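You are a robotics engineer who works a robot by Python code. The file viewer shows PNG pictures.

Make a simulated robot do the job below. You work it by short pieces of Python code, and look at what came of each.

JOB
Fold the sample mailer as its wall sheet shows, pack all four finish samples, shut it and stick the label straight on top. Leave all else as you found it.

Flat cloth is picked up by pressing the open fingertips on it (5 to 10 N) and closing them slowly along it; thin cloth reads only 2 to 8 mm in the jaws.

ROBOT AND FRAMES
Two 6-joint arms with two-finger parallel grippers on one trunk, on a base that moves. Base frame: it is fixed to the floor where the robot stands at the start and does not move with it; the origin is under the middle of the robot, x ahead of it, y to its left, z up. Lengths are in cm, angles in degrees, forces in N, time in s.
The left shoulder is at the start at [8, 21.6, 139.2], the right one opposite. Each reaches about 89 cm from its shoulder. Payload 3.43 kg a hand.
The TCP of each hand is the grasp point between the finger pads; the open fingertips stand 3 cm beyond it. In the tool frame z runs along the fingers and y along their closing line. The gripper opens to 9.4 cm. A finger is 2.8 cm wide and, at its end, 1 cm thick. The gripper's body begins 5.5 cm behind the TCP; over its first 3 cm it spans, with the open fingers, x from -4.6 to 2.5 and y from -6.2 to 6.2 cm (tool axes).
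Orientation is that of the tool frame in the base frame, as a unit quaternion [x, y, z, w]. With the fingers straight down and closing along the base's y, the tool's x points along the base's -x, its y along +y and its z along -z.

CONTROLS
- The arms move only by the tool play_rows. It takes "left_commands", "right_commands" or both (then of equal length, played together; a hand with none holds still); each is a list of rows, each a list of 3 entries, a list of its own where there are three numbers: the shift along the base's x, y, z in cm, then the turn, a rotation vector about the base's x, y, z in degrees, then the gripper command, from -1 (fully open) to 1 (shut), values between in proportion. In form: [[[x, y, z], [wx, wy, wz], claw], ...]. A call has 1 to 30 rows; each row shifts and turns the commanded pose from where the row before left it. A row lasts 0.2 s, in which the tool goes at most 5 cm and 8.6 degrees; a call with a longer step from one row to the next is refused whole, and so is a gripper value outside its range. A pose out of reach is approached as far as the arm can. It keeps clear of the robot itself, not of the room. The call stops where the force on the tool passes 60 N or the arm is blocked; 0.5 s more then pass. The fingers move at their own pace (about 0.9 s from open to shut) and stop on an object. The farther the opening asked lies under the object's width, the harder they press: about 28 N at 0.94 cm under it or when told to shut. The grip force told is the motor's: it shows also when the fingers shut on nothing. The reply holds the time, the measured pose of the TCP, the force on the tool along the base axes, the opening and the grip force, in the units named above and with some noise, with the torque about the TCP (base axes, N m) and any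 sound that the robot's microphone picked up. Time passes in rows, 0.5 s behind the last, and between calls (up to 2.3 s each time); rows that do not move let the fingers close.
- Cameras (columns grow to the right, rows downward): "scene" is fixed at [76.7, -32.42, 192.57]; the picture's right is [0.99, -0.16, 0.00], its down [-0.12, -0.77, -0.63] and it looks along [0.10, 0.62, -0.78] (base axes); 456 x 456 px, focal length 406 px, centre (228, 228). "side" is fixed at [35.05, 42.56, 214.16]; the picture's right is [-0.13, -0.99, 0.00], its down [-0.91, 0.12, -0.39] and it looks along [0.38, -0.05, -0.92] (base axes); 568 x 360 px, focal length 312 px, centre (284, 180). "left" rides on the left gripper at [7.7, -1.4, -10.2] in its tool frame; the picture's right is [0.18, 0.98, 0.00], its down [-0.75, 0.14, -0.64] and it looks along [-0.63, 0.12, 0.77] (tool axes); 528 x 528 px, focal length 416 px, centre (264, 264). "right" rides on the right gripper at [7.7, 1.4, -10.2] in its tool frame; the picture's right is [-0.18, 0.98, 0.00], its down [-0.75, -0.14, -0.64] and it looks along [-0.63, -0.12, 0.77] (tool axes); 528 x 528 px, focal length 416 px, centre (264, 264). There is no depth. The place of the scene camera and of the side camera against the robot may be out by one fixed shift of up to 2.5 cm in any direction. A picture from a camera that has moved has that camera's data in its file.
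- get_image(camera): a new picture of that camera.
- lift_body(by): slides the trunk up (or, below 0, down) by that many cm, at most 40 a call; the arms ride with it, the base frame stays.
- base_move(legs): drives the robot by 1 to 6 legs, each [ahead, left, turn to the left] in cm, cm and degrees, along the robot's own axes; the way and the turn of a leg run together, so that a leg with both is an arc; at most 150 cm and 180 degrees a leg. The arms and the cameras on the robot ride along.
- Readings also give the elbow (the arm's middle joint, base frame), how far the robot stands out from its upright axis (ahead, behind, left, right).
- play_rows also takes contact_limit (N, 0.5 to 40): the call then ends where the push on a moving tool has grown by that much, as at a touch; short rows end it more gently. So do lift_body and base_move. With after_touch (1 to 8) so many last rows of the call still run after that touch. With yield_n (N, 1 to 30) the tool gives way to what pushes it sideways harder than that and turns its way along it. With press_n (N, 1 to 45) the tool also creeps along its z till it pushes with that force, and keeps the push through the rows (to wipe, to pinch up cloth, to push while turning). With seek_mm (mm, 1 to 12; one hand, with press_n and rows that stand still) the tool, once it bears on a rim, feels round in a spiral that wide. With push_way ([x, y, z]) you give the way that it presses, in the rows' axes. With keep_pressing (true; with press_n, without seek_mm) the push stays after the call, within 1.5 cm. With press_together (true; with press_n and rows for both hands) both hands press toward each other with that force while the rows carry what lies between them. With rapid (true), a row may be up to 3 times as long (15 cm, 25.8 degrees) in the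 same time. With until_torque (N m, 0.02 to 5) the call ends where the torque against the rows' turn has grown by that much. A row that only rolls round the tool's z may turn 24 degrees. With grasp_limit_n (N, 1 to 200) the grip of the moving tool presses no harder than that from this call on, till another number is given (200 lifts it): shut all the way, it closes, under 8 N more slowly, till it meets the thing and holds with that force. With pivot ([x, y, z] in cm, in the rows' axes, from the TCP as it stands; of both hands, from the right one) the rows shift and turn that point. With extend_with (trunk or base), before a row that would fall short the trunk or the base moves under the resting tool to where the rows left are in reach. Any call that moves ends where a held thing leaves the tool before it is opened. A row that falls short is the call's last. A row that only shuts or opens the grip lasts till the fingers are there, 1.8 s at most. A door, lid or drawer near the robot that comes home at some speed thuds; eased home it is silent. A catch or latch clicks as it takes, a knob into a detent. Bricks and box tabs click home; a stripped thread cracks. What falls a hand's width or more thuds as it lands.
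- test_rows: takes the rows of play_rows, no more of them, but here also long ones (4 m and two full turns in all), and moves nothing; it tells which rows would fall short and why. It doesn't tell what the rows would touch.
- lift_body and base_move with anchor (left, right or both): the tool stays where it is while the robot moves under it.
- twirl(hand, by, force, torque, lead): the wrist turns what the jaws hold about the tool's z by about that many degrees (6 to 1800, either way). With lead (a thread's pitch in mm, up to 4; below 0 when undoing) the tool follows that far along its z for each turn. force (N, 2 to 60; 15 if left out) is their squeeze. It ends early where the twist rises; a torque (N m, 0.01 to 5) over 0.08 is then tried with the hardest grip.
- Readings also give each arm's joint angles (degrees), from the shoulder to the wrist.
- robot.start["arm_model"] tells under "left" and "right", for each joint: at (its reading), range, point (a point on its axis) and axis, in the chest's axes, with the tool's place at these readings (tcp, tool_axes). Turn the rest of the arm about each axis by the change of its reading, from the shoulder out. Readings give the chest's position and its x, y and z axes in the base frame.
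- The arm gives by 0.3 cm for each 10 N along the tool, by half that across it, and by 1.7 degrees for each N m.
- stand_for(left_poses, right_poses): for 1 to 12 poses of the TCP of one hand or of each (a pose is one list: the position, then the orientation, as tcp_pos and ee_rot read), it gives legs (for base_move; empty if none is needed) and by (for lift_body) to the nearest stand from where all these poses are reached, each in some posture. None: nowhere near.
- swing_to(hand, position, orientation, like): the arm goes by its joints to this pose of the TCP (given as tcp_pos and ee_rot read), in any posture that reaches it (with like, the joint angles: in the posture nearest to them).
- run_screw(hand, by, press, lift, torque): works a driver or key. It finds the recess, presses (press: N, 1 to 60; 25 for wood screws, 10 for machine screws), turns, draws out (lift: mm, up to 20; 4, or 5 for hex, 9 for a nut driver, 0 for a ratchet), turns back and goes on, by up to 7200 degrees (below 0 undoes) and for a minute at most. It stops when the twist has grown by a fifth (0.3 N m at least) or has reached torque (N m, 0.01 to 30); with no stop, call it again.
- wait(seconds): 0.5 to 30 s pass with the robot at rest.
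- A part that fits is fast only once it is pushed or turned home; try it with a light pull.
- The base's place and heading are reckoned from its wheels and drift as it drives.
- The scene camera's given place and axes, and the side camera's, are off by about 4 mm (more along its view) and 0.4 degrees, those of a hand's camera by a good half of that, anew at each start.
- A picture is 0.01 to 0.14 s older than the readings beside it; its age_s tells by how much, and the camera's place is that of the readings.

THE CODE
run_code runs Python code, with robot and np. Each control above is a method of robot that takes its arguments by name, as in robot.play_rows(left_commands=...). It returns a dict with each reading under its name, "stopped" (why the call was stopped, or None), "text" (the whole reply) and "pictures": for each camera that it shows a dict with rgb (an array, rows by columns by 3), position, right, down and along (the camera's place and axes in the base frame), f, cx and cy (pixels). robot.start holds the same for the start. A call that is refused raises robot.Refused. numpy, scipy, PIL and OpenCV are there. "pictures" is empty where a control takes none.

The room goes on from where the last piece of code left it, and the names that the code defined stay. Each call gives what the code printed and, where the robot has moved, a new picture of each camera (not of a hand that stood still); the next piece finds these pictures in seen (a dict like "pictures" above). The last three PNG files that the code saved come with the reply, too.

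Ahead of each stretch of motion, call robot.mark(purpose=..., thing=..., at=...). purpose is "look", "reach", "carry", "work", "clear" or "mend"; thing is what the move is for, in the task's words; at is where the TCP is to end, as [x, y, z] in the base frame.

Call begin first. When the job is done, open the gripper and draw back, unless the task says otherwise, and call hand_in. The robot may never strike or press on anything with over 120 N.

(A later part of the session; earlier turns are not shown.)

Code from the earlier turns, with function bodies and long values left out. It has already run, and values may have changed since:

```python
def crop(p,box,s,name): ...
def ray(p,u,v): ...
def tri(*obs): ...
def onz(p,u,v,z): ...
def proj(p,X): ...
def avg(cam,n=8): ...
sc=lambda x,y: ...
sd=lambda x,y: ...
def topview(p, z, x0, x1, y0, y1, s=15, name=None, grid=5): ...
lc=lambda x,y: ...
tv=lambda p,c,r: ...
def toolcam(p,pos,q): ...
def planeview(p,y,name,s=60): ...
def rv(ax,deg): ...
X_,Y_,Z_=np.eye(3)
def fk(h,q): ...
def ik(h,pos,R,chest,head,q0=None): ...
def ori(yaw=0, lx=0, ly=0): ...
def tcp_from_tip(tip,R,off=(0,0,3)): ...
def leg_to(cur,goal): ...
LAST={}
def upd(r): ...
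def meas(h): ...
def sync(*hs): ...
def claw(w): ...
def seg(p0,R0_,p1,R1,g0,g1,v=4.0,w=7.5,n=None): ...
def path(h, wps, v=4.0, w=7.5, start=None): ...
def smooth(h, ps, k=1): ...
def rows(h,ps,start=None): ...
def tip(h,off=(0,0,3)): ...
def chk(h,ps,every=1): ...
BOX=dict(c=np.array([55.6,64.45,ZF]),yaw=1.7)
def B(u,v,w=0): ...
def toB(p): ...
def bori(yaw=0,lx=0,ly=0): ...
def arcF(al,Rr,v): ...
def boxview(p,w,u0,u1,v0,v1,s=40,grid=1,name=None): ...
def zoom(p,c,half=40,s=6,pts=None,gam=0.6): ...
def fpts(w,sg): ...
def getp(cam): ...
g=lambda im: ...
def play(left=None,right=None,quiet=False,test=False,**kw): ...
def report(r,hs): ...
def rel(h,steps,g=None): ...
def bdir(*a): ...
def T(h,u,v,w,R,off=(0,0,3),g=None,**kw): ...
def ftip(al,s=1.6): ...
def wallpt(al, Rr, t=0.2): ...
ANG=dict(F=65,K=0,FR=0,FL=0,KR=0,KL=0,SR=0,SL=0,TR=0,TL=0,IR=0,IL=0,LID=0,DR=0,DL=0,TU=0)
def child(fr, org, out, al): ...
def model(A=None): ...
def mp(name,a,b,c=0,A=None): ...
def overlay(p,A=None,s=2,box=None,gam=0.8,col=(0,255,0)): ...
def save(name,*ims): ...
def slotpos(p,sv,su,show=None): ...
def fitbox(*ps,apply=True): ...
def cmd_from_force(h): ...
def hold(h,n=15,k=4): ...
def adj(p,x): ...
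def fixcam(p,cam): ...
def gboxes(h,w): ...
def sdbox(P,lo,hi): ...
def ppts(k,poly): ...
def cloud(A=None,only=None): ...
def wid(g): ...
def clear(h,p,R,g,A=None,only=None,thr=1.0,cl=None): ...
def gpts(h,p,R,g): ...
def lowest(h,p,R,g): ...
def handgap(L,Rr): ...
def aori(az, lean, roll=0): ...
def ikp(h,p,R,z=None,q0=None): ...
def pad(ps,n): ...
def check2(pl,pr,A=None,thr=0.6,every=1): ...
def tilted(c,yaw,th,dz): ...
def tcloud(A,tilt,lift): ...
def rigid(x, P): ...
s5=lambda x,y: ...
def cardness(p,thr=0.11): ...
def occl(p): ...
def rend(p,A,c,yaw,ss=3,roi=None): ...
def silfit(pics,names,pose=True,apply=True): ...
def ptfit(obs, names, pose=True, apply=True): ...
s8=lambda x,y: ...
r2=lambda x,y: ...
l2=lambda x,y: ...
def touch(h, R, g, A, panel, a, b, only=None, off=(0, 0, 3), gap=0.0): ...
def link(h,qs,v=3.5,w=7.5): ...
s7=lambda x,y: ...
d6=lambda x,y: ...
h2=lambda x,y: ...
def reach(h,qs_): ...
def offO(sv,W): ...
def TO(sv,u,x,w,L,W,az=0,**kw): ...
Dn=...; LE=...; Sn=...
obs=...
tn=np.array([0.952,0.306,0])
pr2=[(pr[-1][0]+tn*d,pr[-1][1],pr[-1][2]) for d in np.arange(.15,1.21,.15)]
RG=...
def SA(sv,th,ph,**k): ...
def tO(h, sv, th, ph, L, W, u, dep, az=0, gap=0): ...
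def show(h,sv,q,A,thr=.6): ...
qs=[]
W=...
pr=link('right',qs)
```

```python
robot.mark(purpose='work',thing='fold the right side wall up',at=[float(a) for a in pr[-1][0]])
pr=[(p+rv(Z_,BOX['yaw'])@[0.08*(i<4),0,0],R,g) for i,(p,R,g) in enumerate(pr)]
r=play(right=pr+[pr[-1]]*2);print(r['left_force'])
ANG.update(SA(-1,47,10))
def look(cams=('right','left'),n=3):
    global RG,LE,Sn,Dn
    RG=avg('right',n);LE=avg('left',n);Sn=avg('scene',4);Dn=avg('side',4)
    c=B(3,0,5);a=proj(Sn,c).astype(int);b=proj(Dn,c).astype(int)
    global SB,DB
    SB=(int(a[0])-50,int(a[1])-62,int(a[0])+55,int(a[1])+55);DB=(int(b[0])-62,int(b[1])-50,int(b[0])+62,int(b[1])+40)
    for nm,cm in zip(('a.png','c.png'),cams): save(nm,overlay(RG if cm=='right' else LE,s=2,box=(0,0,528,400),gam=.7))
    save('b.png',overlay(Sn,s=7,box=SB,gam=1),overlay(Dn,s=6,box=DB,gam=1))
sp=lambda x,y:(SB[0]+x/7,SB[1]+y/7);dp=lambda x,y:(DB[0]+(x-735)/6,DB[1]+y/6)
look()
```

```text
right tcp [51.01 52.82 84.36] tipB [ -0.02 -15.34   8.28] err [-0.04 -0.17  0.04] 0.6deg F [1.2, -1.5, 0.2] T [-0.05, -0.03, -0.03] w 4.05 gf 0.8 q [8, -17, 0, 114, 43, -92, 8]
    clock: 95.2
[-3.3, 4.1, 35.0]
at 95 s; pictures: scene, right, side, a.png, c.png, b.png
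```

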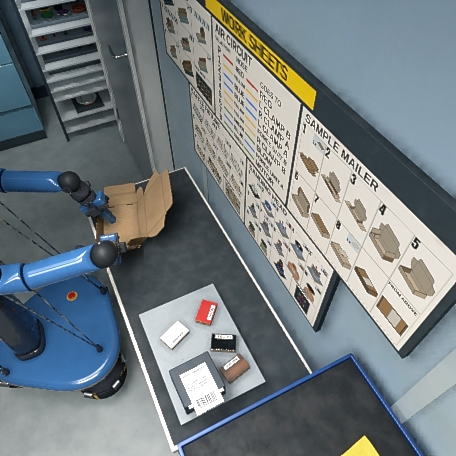

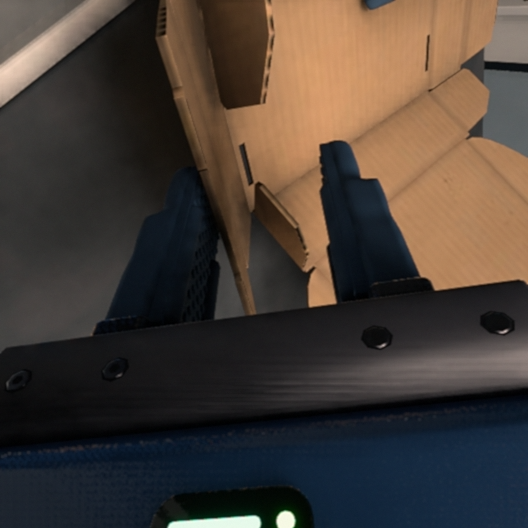

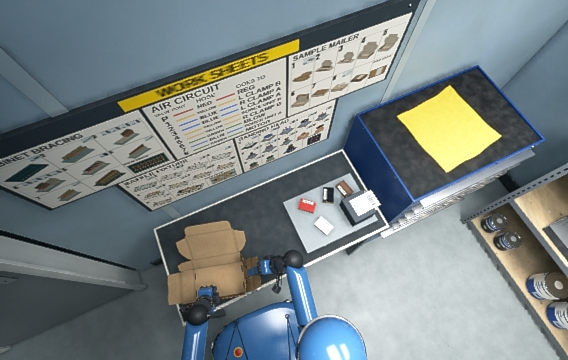

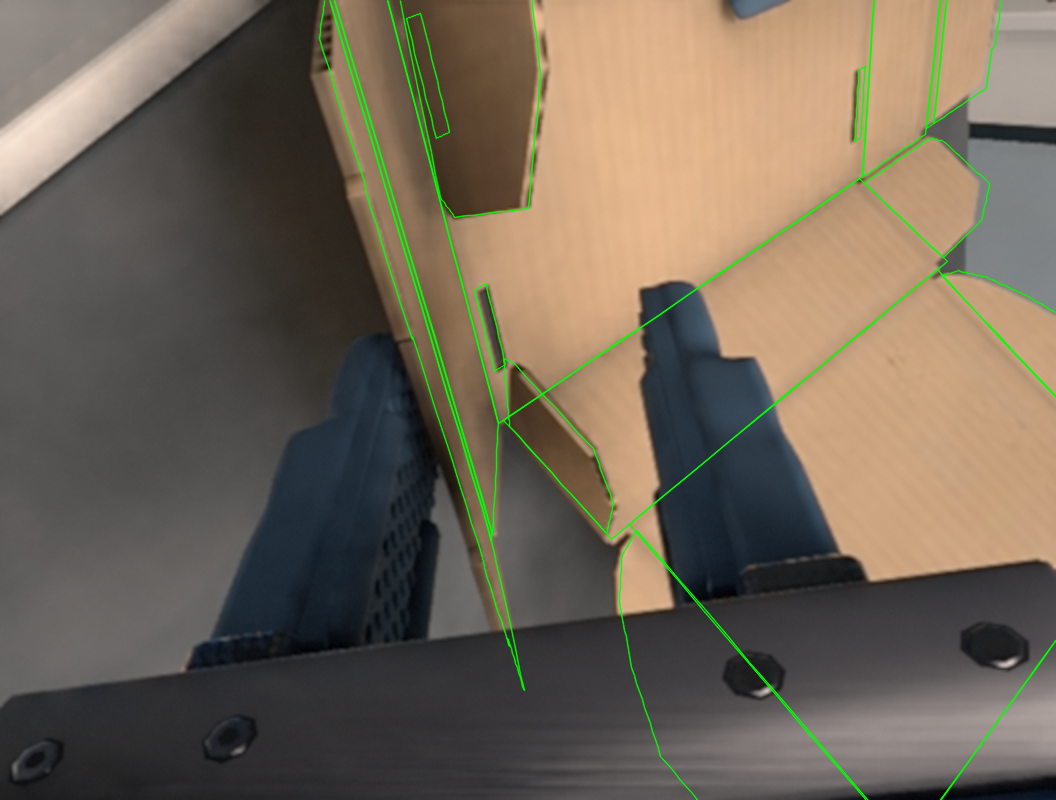

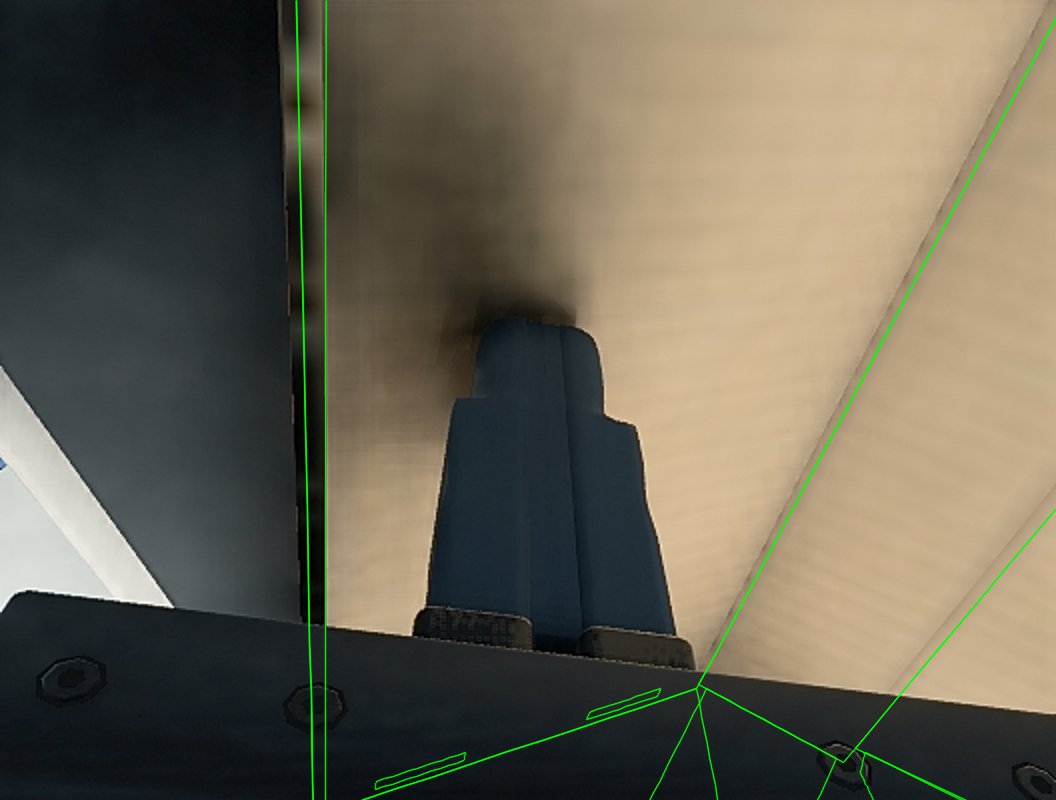

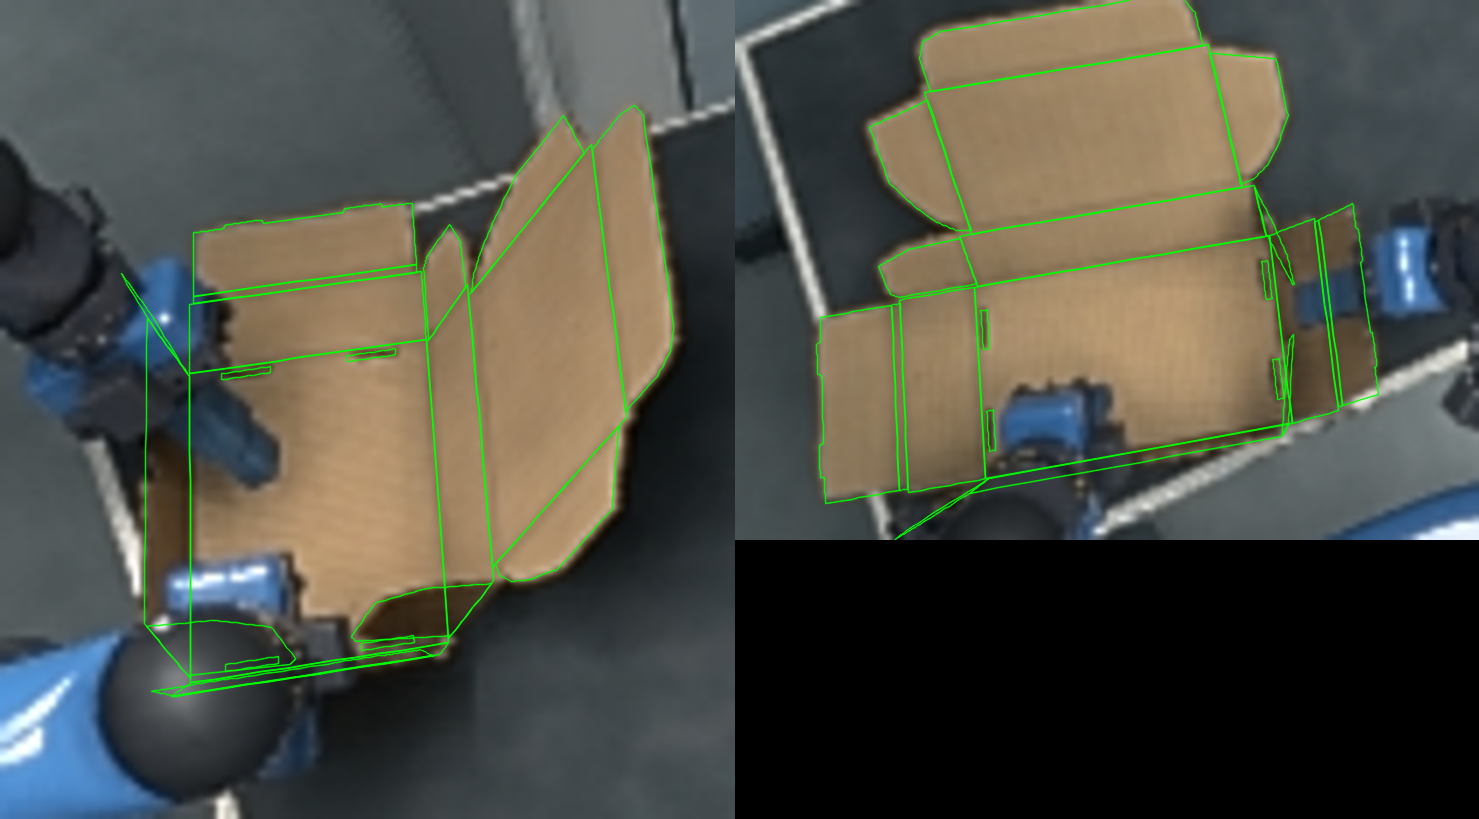

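```python
def tE(h,sv,th,ph,L,W,u,dep):
    # the inner wall's free edge lies on the outer finger's pad, dep from its tip (or the tip bears on the face)
    if th+ph>90-L: return tO(h,sv,th,ph,L,W,u,dep)
    s='R' if sv<0 else 'L';E=mp('I'+s,u,5.1,-.25,SA(sv,th,ph));R=aori(sv*90,L,0)
    return tcp_from_tip(B(*E),R,(0,sv*W/2,3-dep)),R,claw(W)
qs=[]
for th,ph,L,W in[(46,11,35,4.2),(45,14,27,4.4),(43,18,19,4.6),(41,24,11,4.6),(39,32,3,4.6),(37,41,-4,4.4),(35,52,-10,4.2),(33,64,-12,4),(31,77,-12,4),(29,90,-12,4),(28,100,-12,4)]:
    q=tE('right',-1,th,ph,L,W,0.2,1.8);qs.append(q);show('right',-1,q,SA(-1,th,ph))
pr=link('right',qs,w=8.3);print(len(pr),play(right=pr,test=True))
```

```text
O u 0.2 x -6.1 w 6.9 W 4.2 low 6.3 [(0.01, 'IR', 'fm'), (0.41, 'IR', 'fm2')] m22 [2, -15, 116, 34, -93, 15] gap 11.5
O u 0.2 x -6.2 w 6.9 W 4.4 low 6.4 [(-0.0, 'IR', 'fm'), (0.4, 'IR', 'fm2')] m20 [-5, -14, 118, 26, -95, 21] gap 11.1
O u 0.2 x -6.4 w 6.8 W 4.6 low 6.4 [(-0.0, 'IR', 'fm'), (0.4, 'IR', 'fm2')] m17 [-11, -12, 118, 18, -98, 26] gap 10.9
O u 0.2 x -6.4 w 6.7 W 4.6 low 6.5 [(-0.0, 'IR', 'fm'), (0.4, 'IR', 'fm2')] m13 [-16, -10, 117, 10, -102, 31] gap 10.2
O u 0.2 x -6.3 w 6.8 W 4.6 low 6.7 [(-0.0, 'IR', 'fm'), (0.4, 'IR', 'fm2')] m9 [-22, -7, 114, 3, -106, 35] gap 8.5
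O u 0.2 x -6.0 w 6.9 W 4.4 low 6.5 [(-0.0, 'IR', 'fm'), (0.4, 'IR', 'fm2')] m6 [-26, -4, 111, -3, -109, 37] gap 7.1
O u 0.2 x -5.5 w 6.9 W 4.2 low 6.0 [(-0.0, 'IR', 'fm'), (0.4, 'IR', 'fm2')] m3 [-30, -1, 107, -8, -112, 40] gap 5.7
O u 0.2 x -4.7 w 6.8 W 4.0 low 5.7 [(-0.0, 'IR', 'fm'), (0.4, 'IR', 'fm2')] m2 [-32, 0, 105, -9, -113, 41] gap 4.7
O u 0.2 x -4.0 w 6.5 W 4.0 low 5.5 [(0.0, 'IR', 'fm'), (0.44, 'IR', 'fm2')] m2 [-33, 1, 104, -9, -113, 42] gap 4.0
O u 0.2 x -3.4 w 6.2 W 4.0 low 5.1 [(0.01, 'IR', 'fm')] m3 [-33, 2, 102, -9, -112, 43] gap 3.3
O u 0.2 x -3.0 w 5.8 W 4.0 low 4.8 [(0.01, 'IR', 'fm')] m3 [-34, 2, 101, -9, -112, 43] gap 2.8
11 True
at 95 s; pictures: scene, side
```

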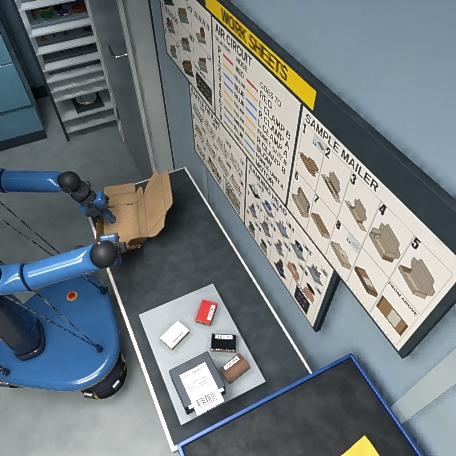

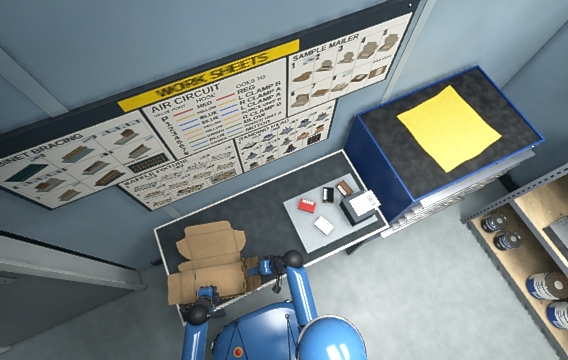

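```python
qs=[tE('right',-1,th,ph,L,W,0.2,1.8) for th,ph,L,W in[(46,11,35,4.2),(45,14,27,4.4),(43,18,19,4.6),(40,24,11,4.6),(38,32,3,4.6),(36,41,-4,4.4),(34,52,-8,4.2)]]
pr=link('right',qs,w=8.3)
robot.mark(purpose='work',thing='crease the right inner wall over',at=[float(a) for a in pr[-1][0]])
r=play(right=pr+[pr[-1]]*2);print(r['left_force'])
ANG.update(SA(-1,34,52));look(('right',))
```

```text
right tcp [51.03 56.4  83.55] tipB [  0.14 -14.24   6.68] err [-0.07  0.02  0.17] 0.2deg F [-0.6, -2.2, 1.9] T [-0.02, -0.01, -0.03] w 4.25 gf 1.6 q [-29, -2, 0, 108, -6, -111, 39]
    clock: 97.3
[-2.6, 3.6, 34.5]
at 97 s; pictures: scene, right, side, a.png, b.png
```

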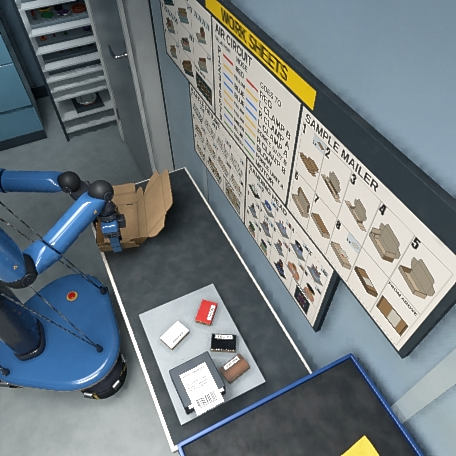

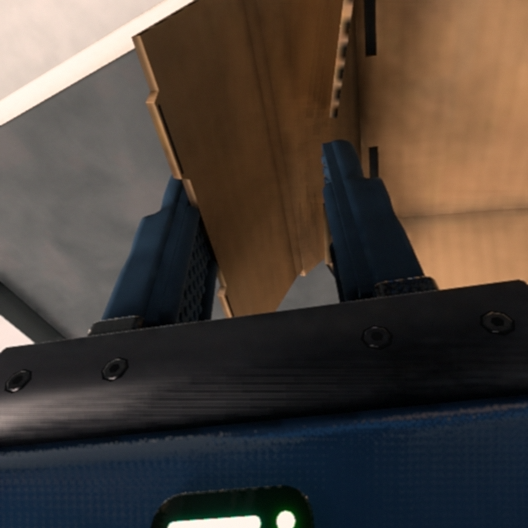

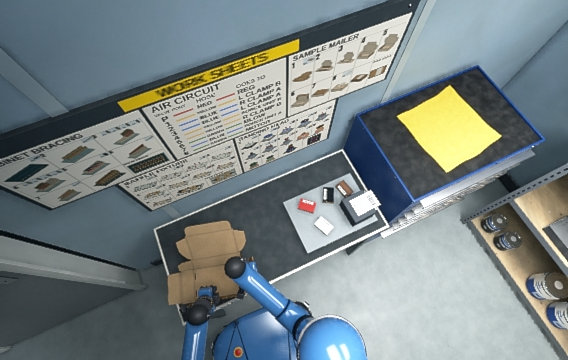

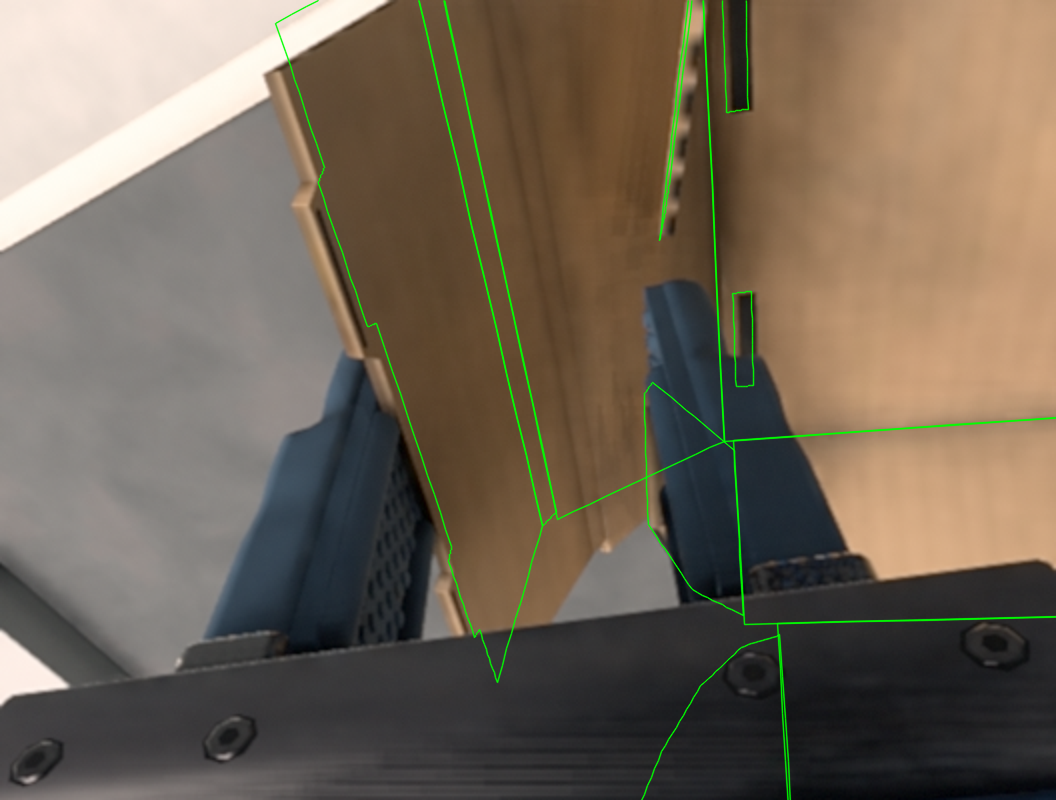

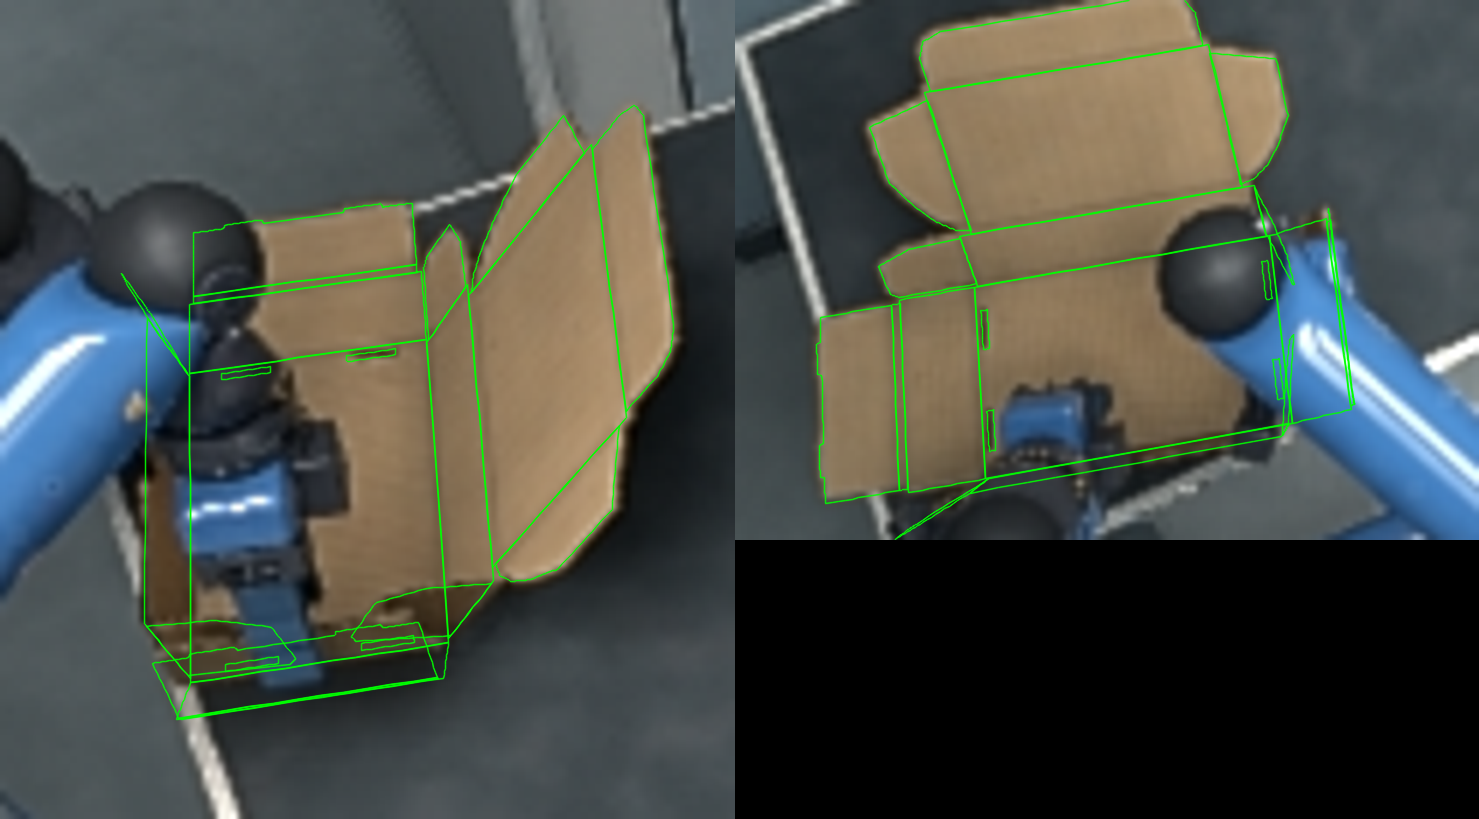

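```python
obs=[(RG,h2(280,70),'IR',(-6.1,5.1)),(RG,h2(265,75),'IR',(-6.1,5.1,-.25)),(RG,h2(607,552),'SR',(6.8,5.35)),(RG,h2(517,5),'SR',(-6,5.35),(6,5.35)),(RG,h2(560,290),'SR',(-6,5.35),(6,5.35)),(RG,h2(489,5),'IR',(-6,0),(6,0)),(RG,h2(540,290),'IR',(-6,0),(6,0)),(RG,h2(367,358),'IR',(-6,5.1,-.25),(6,5.1,-.25))]
ptfit(obs,['SR','TR','IR'],pose=False)
E=B(*mp('IR',0,5.1,-.25));print('edge in tool',((E-meas('right')[0])@meas('right')[1]).round(2),mp('IR',0,5.1,-.25).round(2))
```

```text
fit [ 0. -0.  0.] {'SR': 56.0, 'TR': 8.1, 'IR': 10.8} max res 2.0
{'c': array([50.27447557, 70.20291188, 73.9       ]), 'yaw': np.float64(2.5963727185423284)}
edge in tool [ 0.13 -1.77  0.06] [  0.   -15.58   9.83]
at 97 s; pictures: none, as the robot has not moved
```

```python
def tP(h,sv,th,ph,W,dep,lag,u=0.2):
    # the inner wall lies between the fingers, dep deep; the hand leads it by lag degrees
    s='R' if sv<0 else 'L';A=SA(sv,th,ph);R=aori(sv*90,90-th-ph-lag,0)
    return tcp_from_tip(B(*mp('I'+s,u,5.1-dep/2,-.125,A)),R,(0,0,3-dep/2)),R,claw(W)
def shift(q,sv,dx): return q[0]+rv(Z_,BOX['yaw'])@np.array([0,-sv*dx,0]),q[1],q[2]
qs=[tE('right',-1,54,19,-1,3.4,0.2,3.2),tE('right',-1,53,18,6,2.4,0.2,3.7),tP('right',-1,52,18,1.5,4.1,7),tP('right',-1,50,22,.85,4.2,4)]
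As=[(54,19),(53,18),(52,18),(50,22),(42,35),(32,50),(22,65),(13,79),(6,90),(4,94)]
qs+=[tP('right',-1,th,ph,.85,4.2,4) for th,ph in As[4:]]
for q,a in zip(qs,As): show('right',-1,q,SA(-1,*a))
pr=link('right',qs,w=8.3);print(len(pr))
if play(right=pr,test=True):
    robot.mark(purpose='mend',thing='crease the right inner wall over',at=[float(a) for a in pr[-1][0]])
    r=play(right=pr+[pr[-1]]*2);print(r['left_force'])
    ANG.update(SA(-1,4,94));look(('right',))
```

```text
O u 0.2 x -5.2 w 6.5 W 3.4 low 6.4 [(-0.0, 'IR', 'fm2'), (0.33, 'IR', 'fm')] m8 [-25, -5, 111, -1, -107, 37] gap 7.2
O u 0.2 x -5.0 w 5.9 W 2.4 low 5.8 [(-0.0, 'IR', 'fm2'), (0.36, 'IR', 'fm')] m13 [-20, -8, 113, 5, -102, 34] gap 8.6
O u 0.2 x -5.0 w 5.4 W 1.5 low 5.2 [(0.38, 'IR', 'fm2'), (0.38, 'IR', 'fp')] m17 [-15, -11, 114, 12, -98, 29] gap 10.2
O u 0.2 x -4.7 w 5.3 W 0.8 low 5.0 [(0.15, 'IR', 'fm2'), (0.16, 'IR', 'fp'), (0.3, 'IR', 'fm'), (0.31, 'IR', 'fp2')] m18 [-14, -11, 114, 13, -97, 28] gap 10.4
O u 0.2 x -5.2 w 4.9 W 0.8 low 4.7 [(0.15, 'IR', 'fm2'), (0.16, 'IR', 'fp'), (0.3, 'IR', 'fm'), (0.31, 'IR', 'fp2')] m16 [-17, -10, 113, 8, -99, 30] gap 9.9
O u 0.2 x -5.7 w 4.2 W 0.8 low 4.1 [(0.15, 'IR', 'fm2'), (0.16, 'IR', 'fp'), (0.3, 'IR', 'fm'), (0.31, 'IR', 'fp2')] m15 [-19, -9, 111, 3, -100, 32] gap 9.5
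O u 0.2 x -6.1 w 3.4 W 0.8 low 3.4 [(0.15, 'IR', 'fm2'), (0.16, 'IR', 'fp'), (0.3, 'IR', 'fm'), (0.31, 'IR', 'fp2')] m13 [-22, -7, 108, -1, -102, 34] gap 9.0
O u 0.2 x -6.2 w 2.6 W 0.8 low 2.4 [(0.15, 'IR', 'fm2'), (0.16, 'IR', 'fp'), (0.3, 'IR', 'fm'), (0.31, 'IR', 'fp2')] m12 [-25, -6, 105, -5, -103, 36] gap 8.3
O u 0.2 x -6.3 w 2.0 W 0.8 low 1.7 [(0.15, 'IR', 'fm2'), (0.16, 'IR', 'fp'), (0.3, 'IR', 'fm'), (0.31, 'IR', 'fp2')] m11 [-27, -4, 102, -8, -104, 37] gap 7.5
O u 0.2 x -6.3 w 1.9 W 0.8 low 1.5 [(0.15, 'IR', 'fm2'), (0.16, 'IR', 'fp'), (0.3, 'IR', 'fm'), (0.31, 'IR', 'fp2')] m10 [-28, -3, 101, -9, -105, 38] gap 7.1
10
right tcp [51.08 54.29 78.8 ] tipB [  0.09 -16.54   1.96] err [-0.12  0.05  0.19] 0.4deg F [-0.9, -0.1, 1.9] T [0.01, 0.0, 0.02] w 0.87 gf 1.5 q [-28, -4, 0, 101, -9, -105, 38]
    clock: 100.0
[-1.9, 4.1, 33.7]
at 100 s; pictures: scene, right, side, a.png, b.png
```

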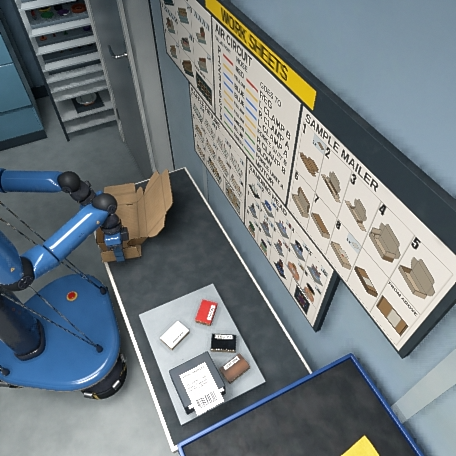

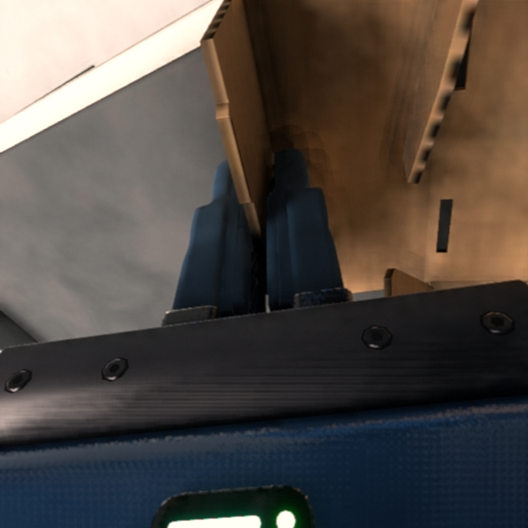

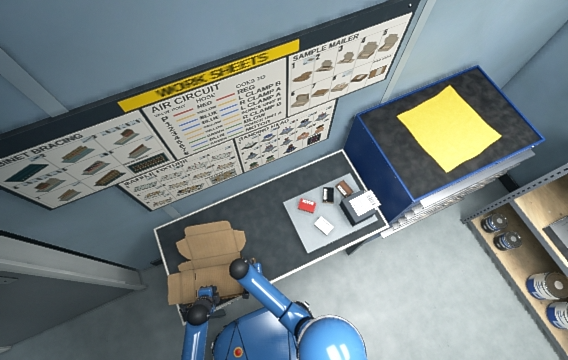

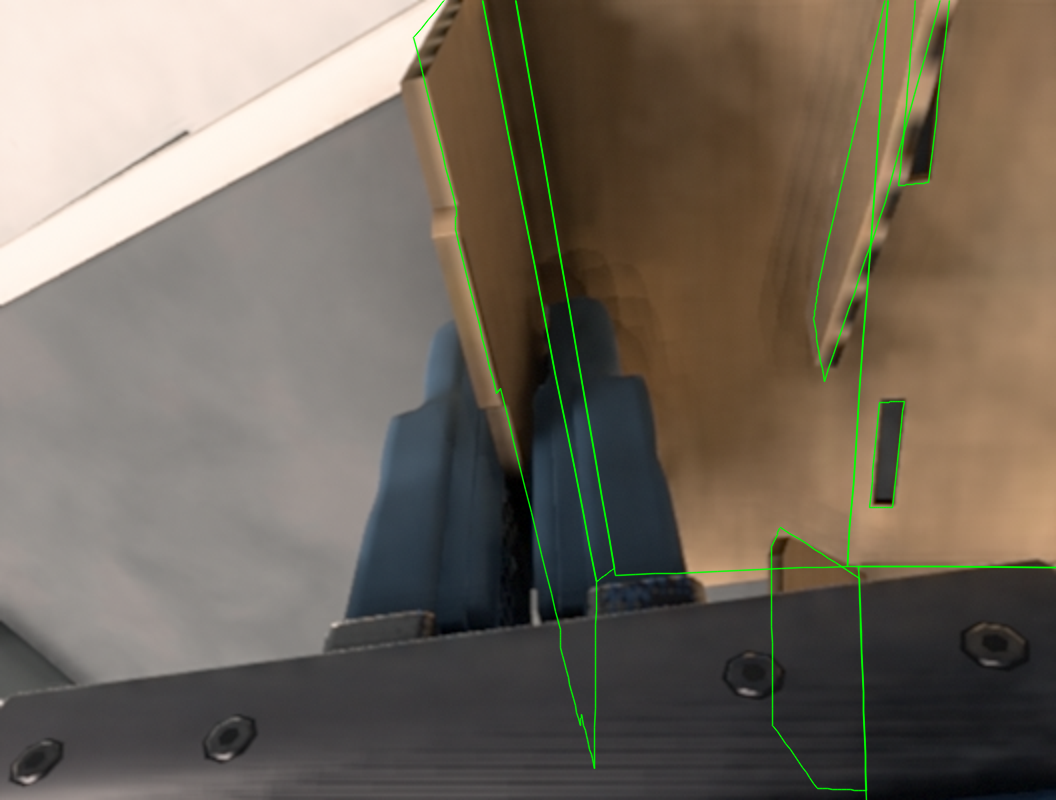

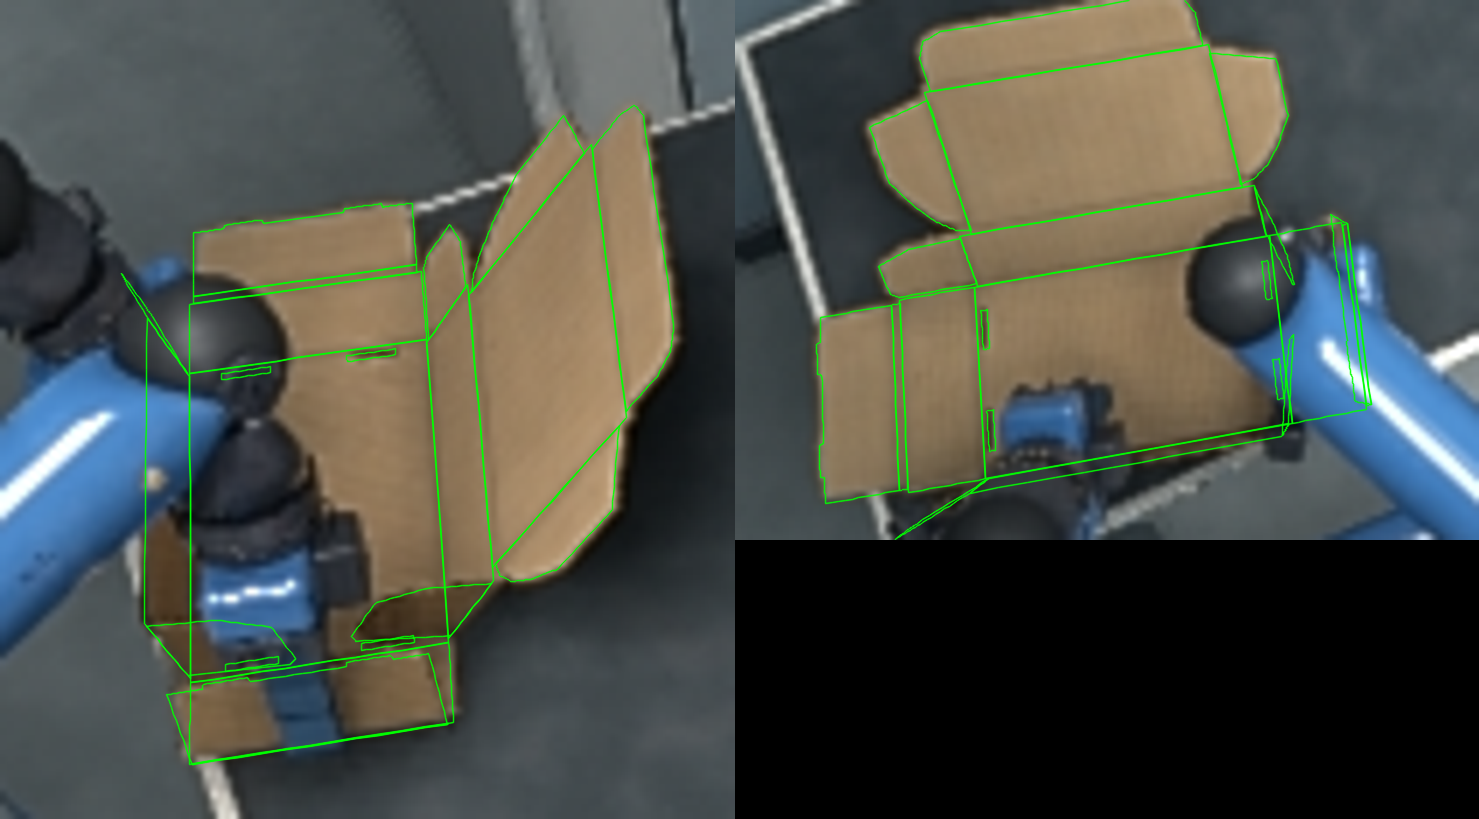

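```python
def tS(h,sv,th,ph,L,W,rho,u=0.2,gap=0):
    # outer finger behind the outer wall, its tip rho from the bottom crease
    R=aori(sv*90,L,0);s='R' if sv<0 else 'L';A=SA(sv,th,ph)
    o,ex,ey,n=model(A)['S'+s][0];P=np.vstack(list(cloud(A,['I'+s,'S'+s,'T'+s]).values()));bx=[v for k,v in gboxes(h,W).items() if k.startswith('fm' if sv<0 else 'fp')]
    t=3.0
    for i in range(40):
        p=tcp_from_tip(B(*(o+u*ex+rho*ey-t*n)),R,offO(sv,W));Q=(P-p)@R;d=min(sdbox(Q,lo,hi).min() for lo,hi in bx)-gap
        if d<0.02 or t<-3: break
        t-=d
    return p,R,claw(W)
As=[(12,82),(24,68),(36,55),(46,45)]
qs=[tP('right',-1,th,ph,.9,4.2,lag) for (th,ph),lag in zip(As,(4,3,2,0))]
As.append((50,42));qs.append(tO('right',-1,50,42,6,3.5,0.2,4.6))
for th,ph,L,W,rho in[(53,41,14,6,5.4),(57,40,22,7.5,4.9),(62,40,30,8,4.6),(68,40,38,8,4.4),(74,40,46,8,4.4),(80,40,54,8,4.4),(85,40,62,8,4.4),(87,40,70,8,4.4)]:
    As.append((th,ph));qs.append(tS('right',-1,th,ph,L,W,rho))
for q,a in zip(qs,As): show('right',-1,q,SA(-1,*a))
pr=link('right',qs,w=8.3);print(len(pr))
if play(right=pr,test=True):
    robot.mark(purpose='work',thing='fold the right side wall up over the ears',at=[float(a) for a in pr[-1][0]])
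    r=play(right=pr+[pr[-1]]*2);print(r['left_force'])
    ANG.update(SA(-1,87,40),KR=95,FR=90);look(('right',))
```

```text
O u 0.2 x -6.2 w 2.6 W 0.9 low 2.3 [(0.18, 'IR', 'fm2'), (0.19, 'IR', 'fp'), (0.33, 'IR', 'fm'), (0.34, 'IR', 'fp2')] m11 [-26, -5, 104, -6, -104, 37] gap 7.9
O u 0.2 x -5.9 w 3.6 W 0.9 low 3.5 [(0.22, 'IR', 'fm2'), (0.22, 'IR', 'fp'), (0.33, 'IR', 'fm'), (0.34, 'IR', 'fp2')] m11 [-25, -6, 107, -4, -104, 36] gap 8.2
O u 0.2 x -5.2 w 4.6 W 0.9 low 4.5 [(0.25, 'IR', 'fm2'), (0.26, 'IR', 'fp'), (0.33, 'IR', 'fm'), (0.33, 'IR', 'fp2')] m10 [-24, -6, 109, -2, -105, 36] gap 8.0
O u 0.2 x -4.5 w 5.3 W 0.9 low 5.3 [(0.32, 'IR', 'fm'), (0.32, 'IR', 'fm2'), (0.32, 'IR', 'fp'), (0.32, 'IR', 'fp2')] m10 [-24, -6, 110, -1, -105, 36] gap 7.6
O u 0.2 x -3.9 w 5.2 W 3.5 low 5.1 [(0.0, 'IR', 'fm'), (0.31, 'IR', 'fm2'), (0.56, 'TR', 'fm')] m14 [-23, -6, 111, 5, -101, 36] gap 6.8
O u 0.2 x -3.5 w 4.1 W 6.0 low 3.9 [(0.02, 'TR', 'fm'), (0.03, 'IR', 'fm'), (0.07, 'SR', 'fm'), (0.49, 'IR', 'fm2')] m20 [-20, -8, 111, 12, -95, 34] gap 6.6
O u 0.2 x -3.0 w 3.9 W 7.5 low 3.5 [(0.0, 'SR', 'fm'), (0.0, 'TR', 'fm'), (0.12, 'IR', 'fm'), (0.58, 'IR', 'fm2')] m25 [-17, -10, 111, 19, -90, 31] gap 5.3
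O u 0.2 x -2.4 w 3.9 W 8.0 low 3.4 [(0.0, 'SR', 'fm'), (0.04, 'TR', 'fm'), (0.31, 'IR', 'fm')] m29 [-13, -12, 111, 27, -86, 26] gap 4.7
O u 0.2 x -1.9 w 4.0 W 8.0 low 3.3 [(0.0, 'SR', 'fm'), (0.27, 'TR', 'fm')] m31 [-8, -13, 110, 36, -84, 20] gap 4.6
O u 0.2 x -1.4 w 4.2 W 8.0 low 3.4 [(0.01, 'SR', 'fm'), (0.28, 'FR', 'fm'), (0.49, 'TR', 'fm')] m33 [-3, -14, 108, 45, -82, 14] gap 4.8
O u 0.2 x -0.9 w 4.3 W 8.0 low 3.5 [(0.02, 'SR', 'fm'), (0.16, 'FR', 'fm')] m34 [1, -15, 105, 53, -81, 7] gap 5.4
O u 0.2 x -0.6 w 4.4 W 8.0 low 3.4 [(0.01, 'SR', 'fm'), (0.05, 'FR', 'fm')] m33 [5, -15, 101, 62, -82, 0] gap 6.1
O u 0.2 x -0.4 w 4.4 W 8.0 low 3.4 [(0.0, 'SR', 'fm'), (0.05, 'FR', 'fm')] m31 [9, -14, 95, 71, -84, -7] gap 7.2
13
right tcp [51.18 57.25 83.94] tipB [  0.31 -10.17   9.  ] err [ 0.13 -0.35  0.87] 0.3deg F [-1.6, -10.6, 23.4] T [-0.4, 0.16, 0.16] w 7.69 gf 0.0 q [10, -14, 0, 97, 70, -85, -6]
    clock: 103.0
[-0.6, 6.9, 33.7]
at 103 s; pictures: scene, right, side, a.png, b.png
```

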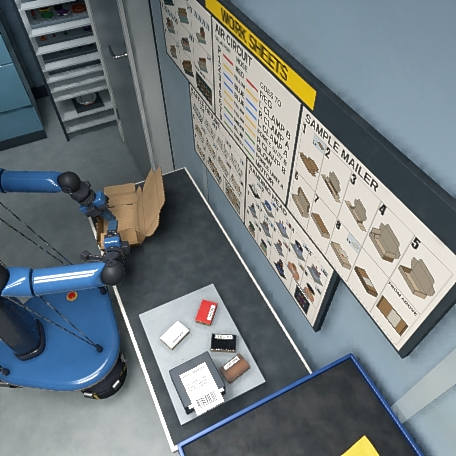

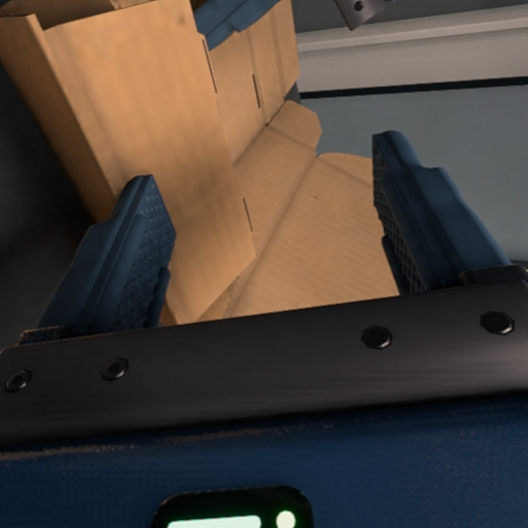

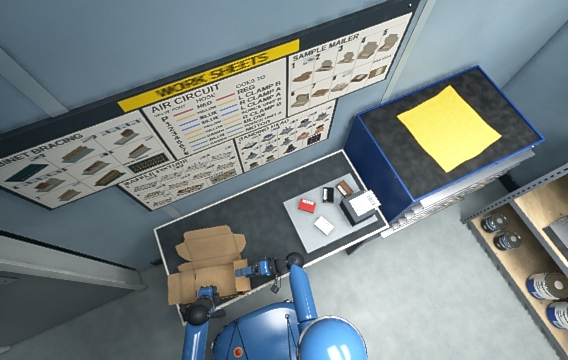

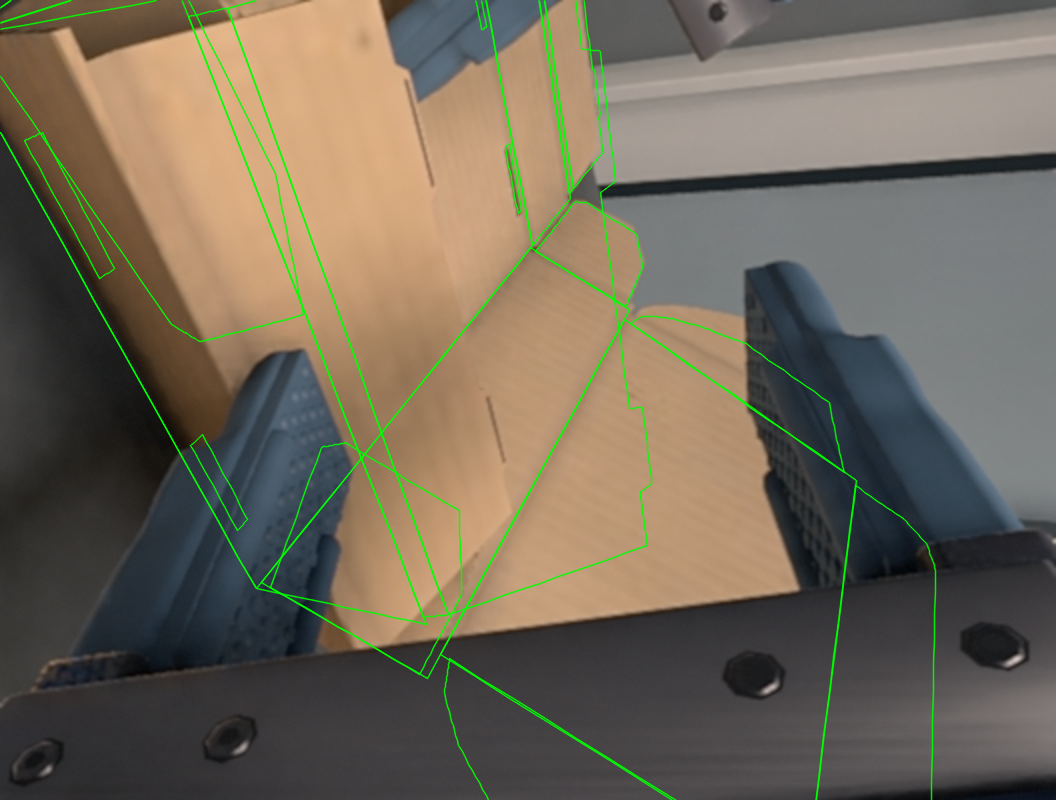

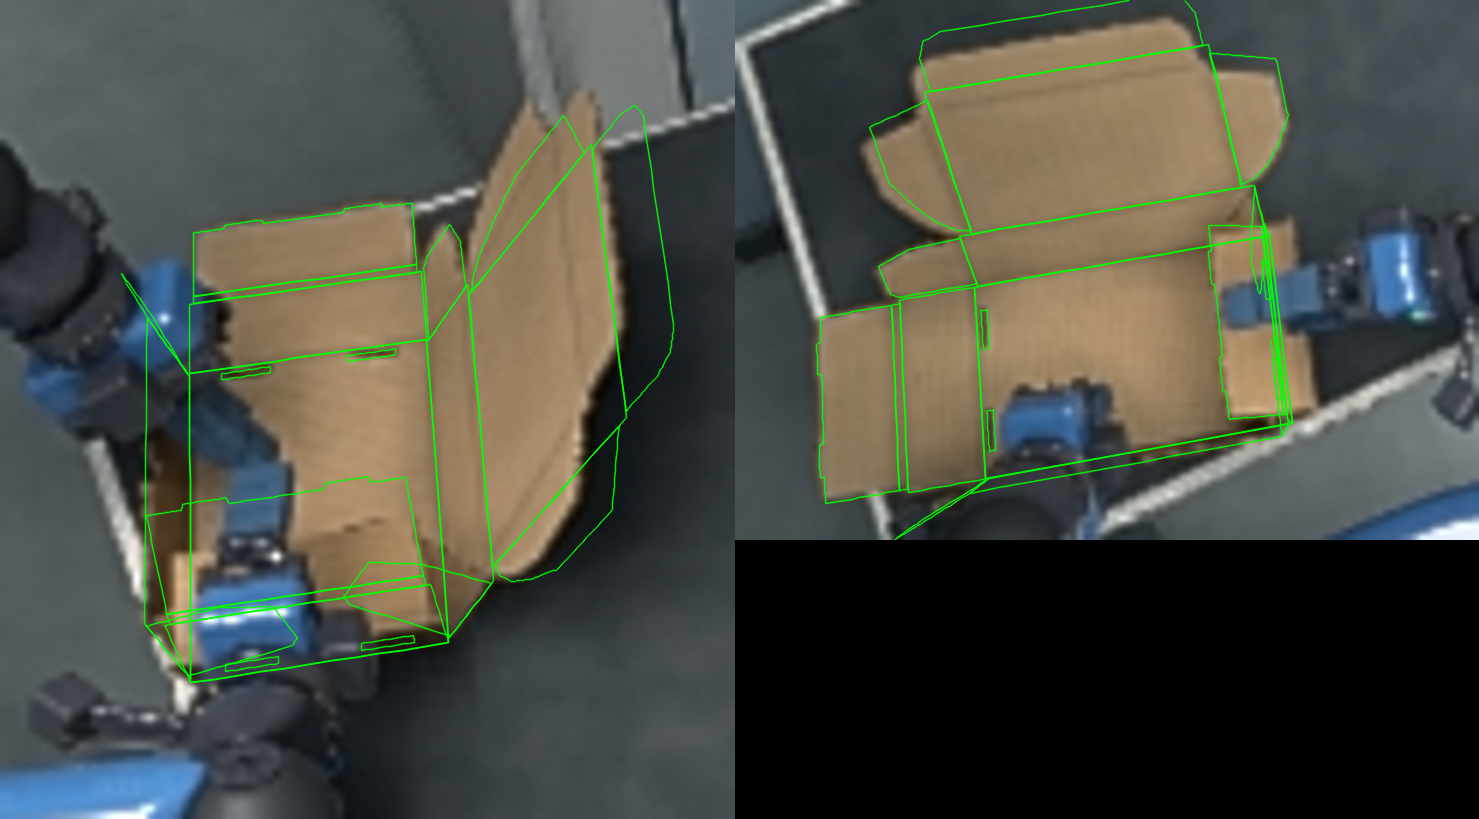

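```python
save('c.png',overlay(Dn,False,s=12,box=(DB[0]+65,DB[1]+20,DB[0]+115,DB[1]+80),gam=1),overlay(Sn,False,s=10,box=(SB[0]+12,SB[1]+55,SB[0]+85,SB[1]+110),gam=.8))
obs=[(RG,h2(511,515),'IR',(6.1,5.1,-.25)),(RG,h2(385,20),'IR',(-6,5.1,-.25),(6,5.1,-.25)),(RG,h2(86,62),'IR',(-6.1,0,-.25)),(RG,h2(69,29),'SR',(-6.8,5.35,-.25)),(RG,h2(250,25),'IR',(-6.1,0,-.25),(-6.1,5,-.25)),(RG,h2(400,630),'IR',(6.1,0,-.25),(6.1,5,-.25)),(RG,h2(225,385),'SR',(-6,5.35,-.25),(6,5.35,-.25)),(RG,h2(135,340),'SR',(-6,0,-.25),(6,0,-.25)),
(Dn,dp(1229,415),'IR',(-6.1,5.1,-.25)),(Dn,dp(1209,226),'IR',(6.1,5.1,-.25)),(Dn,dp(1295,219),'SR',(6.8,5.35,-.25)),(Dn,dp(860,149),'DL',(10.7,4.3)),(Dn,dp(1275,74),'DR',(10.7,4.3)),(RG,h2(634,312),'LID',(9.6,0))]
ANG.update(SR=65,TR=50,IR=50,K=60);ptfit(obs,['SR','TR','IR','K','LID'],pose=False)
save('a.png',overlay(RG,s=2,box=(0,0,528,400),gam=.7))
print('O',toB(tip('right',offO(-1,7.69))).round(2),clear('right',*meas('right'),claw(7.69)))
for k,a,b in(('SR',0,5.35),('IR',0,0),('IR',0,5.1)): print(k,mp(k,a,b).round(2))
```

```text
fit [0. 0. 0.] {'SR': 68.9, 'TR': 164.6, 'IR': -72.1, 'K': 60.1, 'LID': -1.5} max res 3.9
{'c': array([50.27716181, 70.20401934, 73.9       ]), 'yaw': np.float64(2.5970261095056655)}
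O [  0.32 -11.5    5.39] [(-0.48, 'TR', 'fm'), (-0.29, 'IR', 'fm'), (-0.27, 'SR', 'fm'), (0.95, 'FR', 'fm')]
SR [  0.   -12.68   4.99]
IR [  0.   -12.32   4.51]
IR [ 0.   -7.48  6.14]
at 103 s; pictures: c.png, a.png
```

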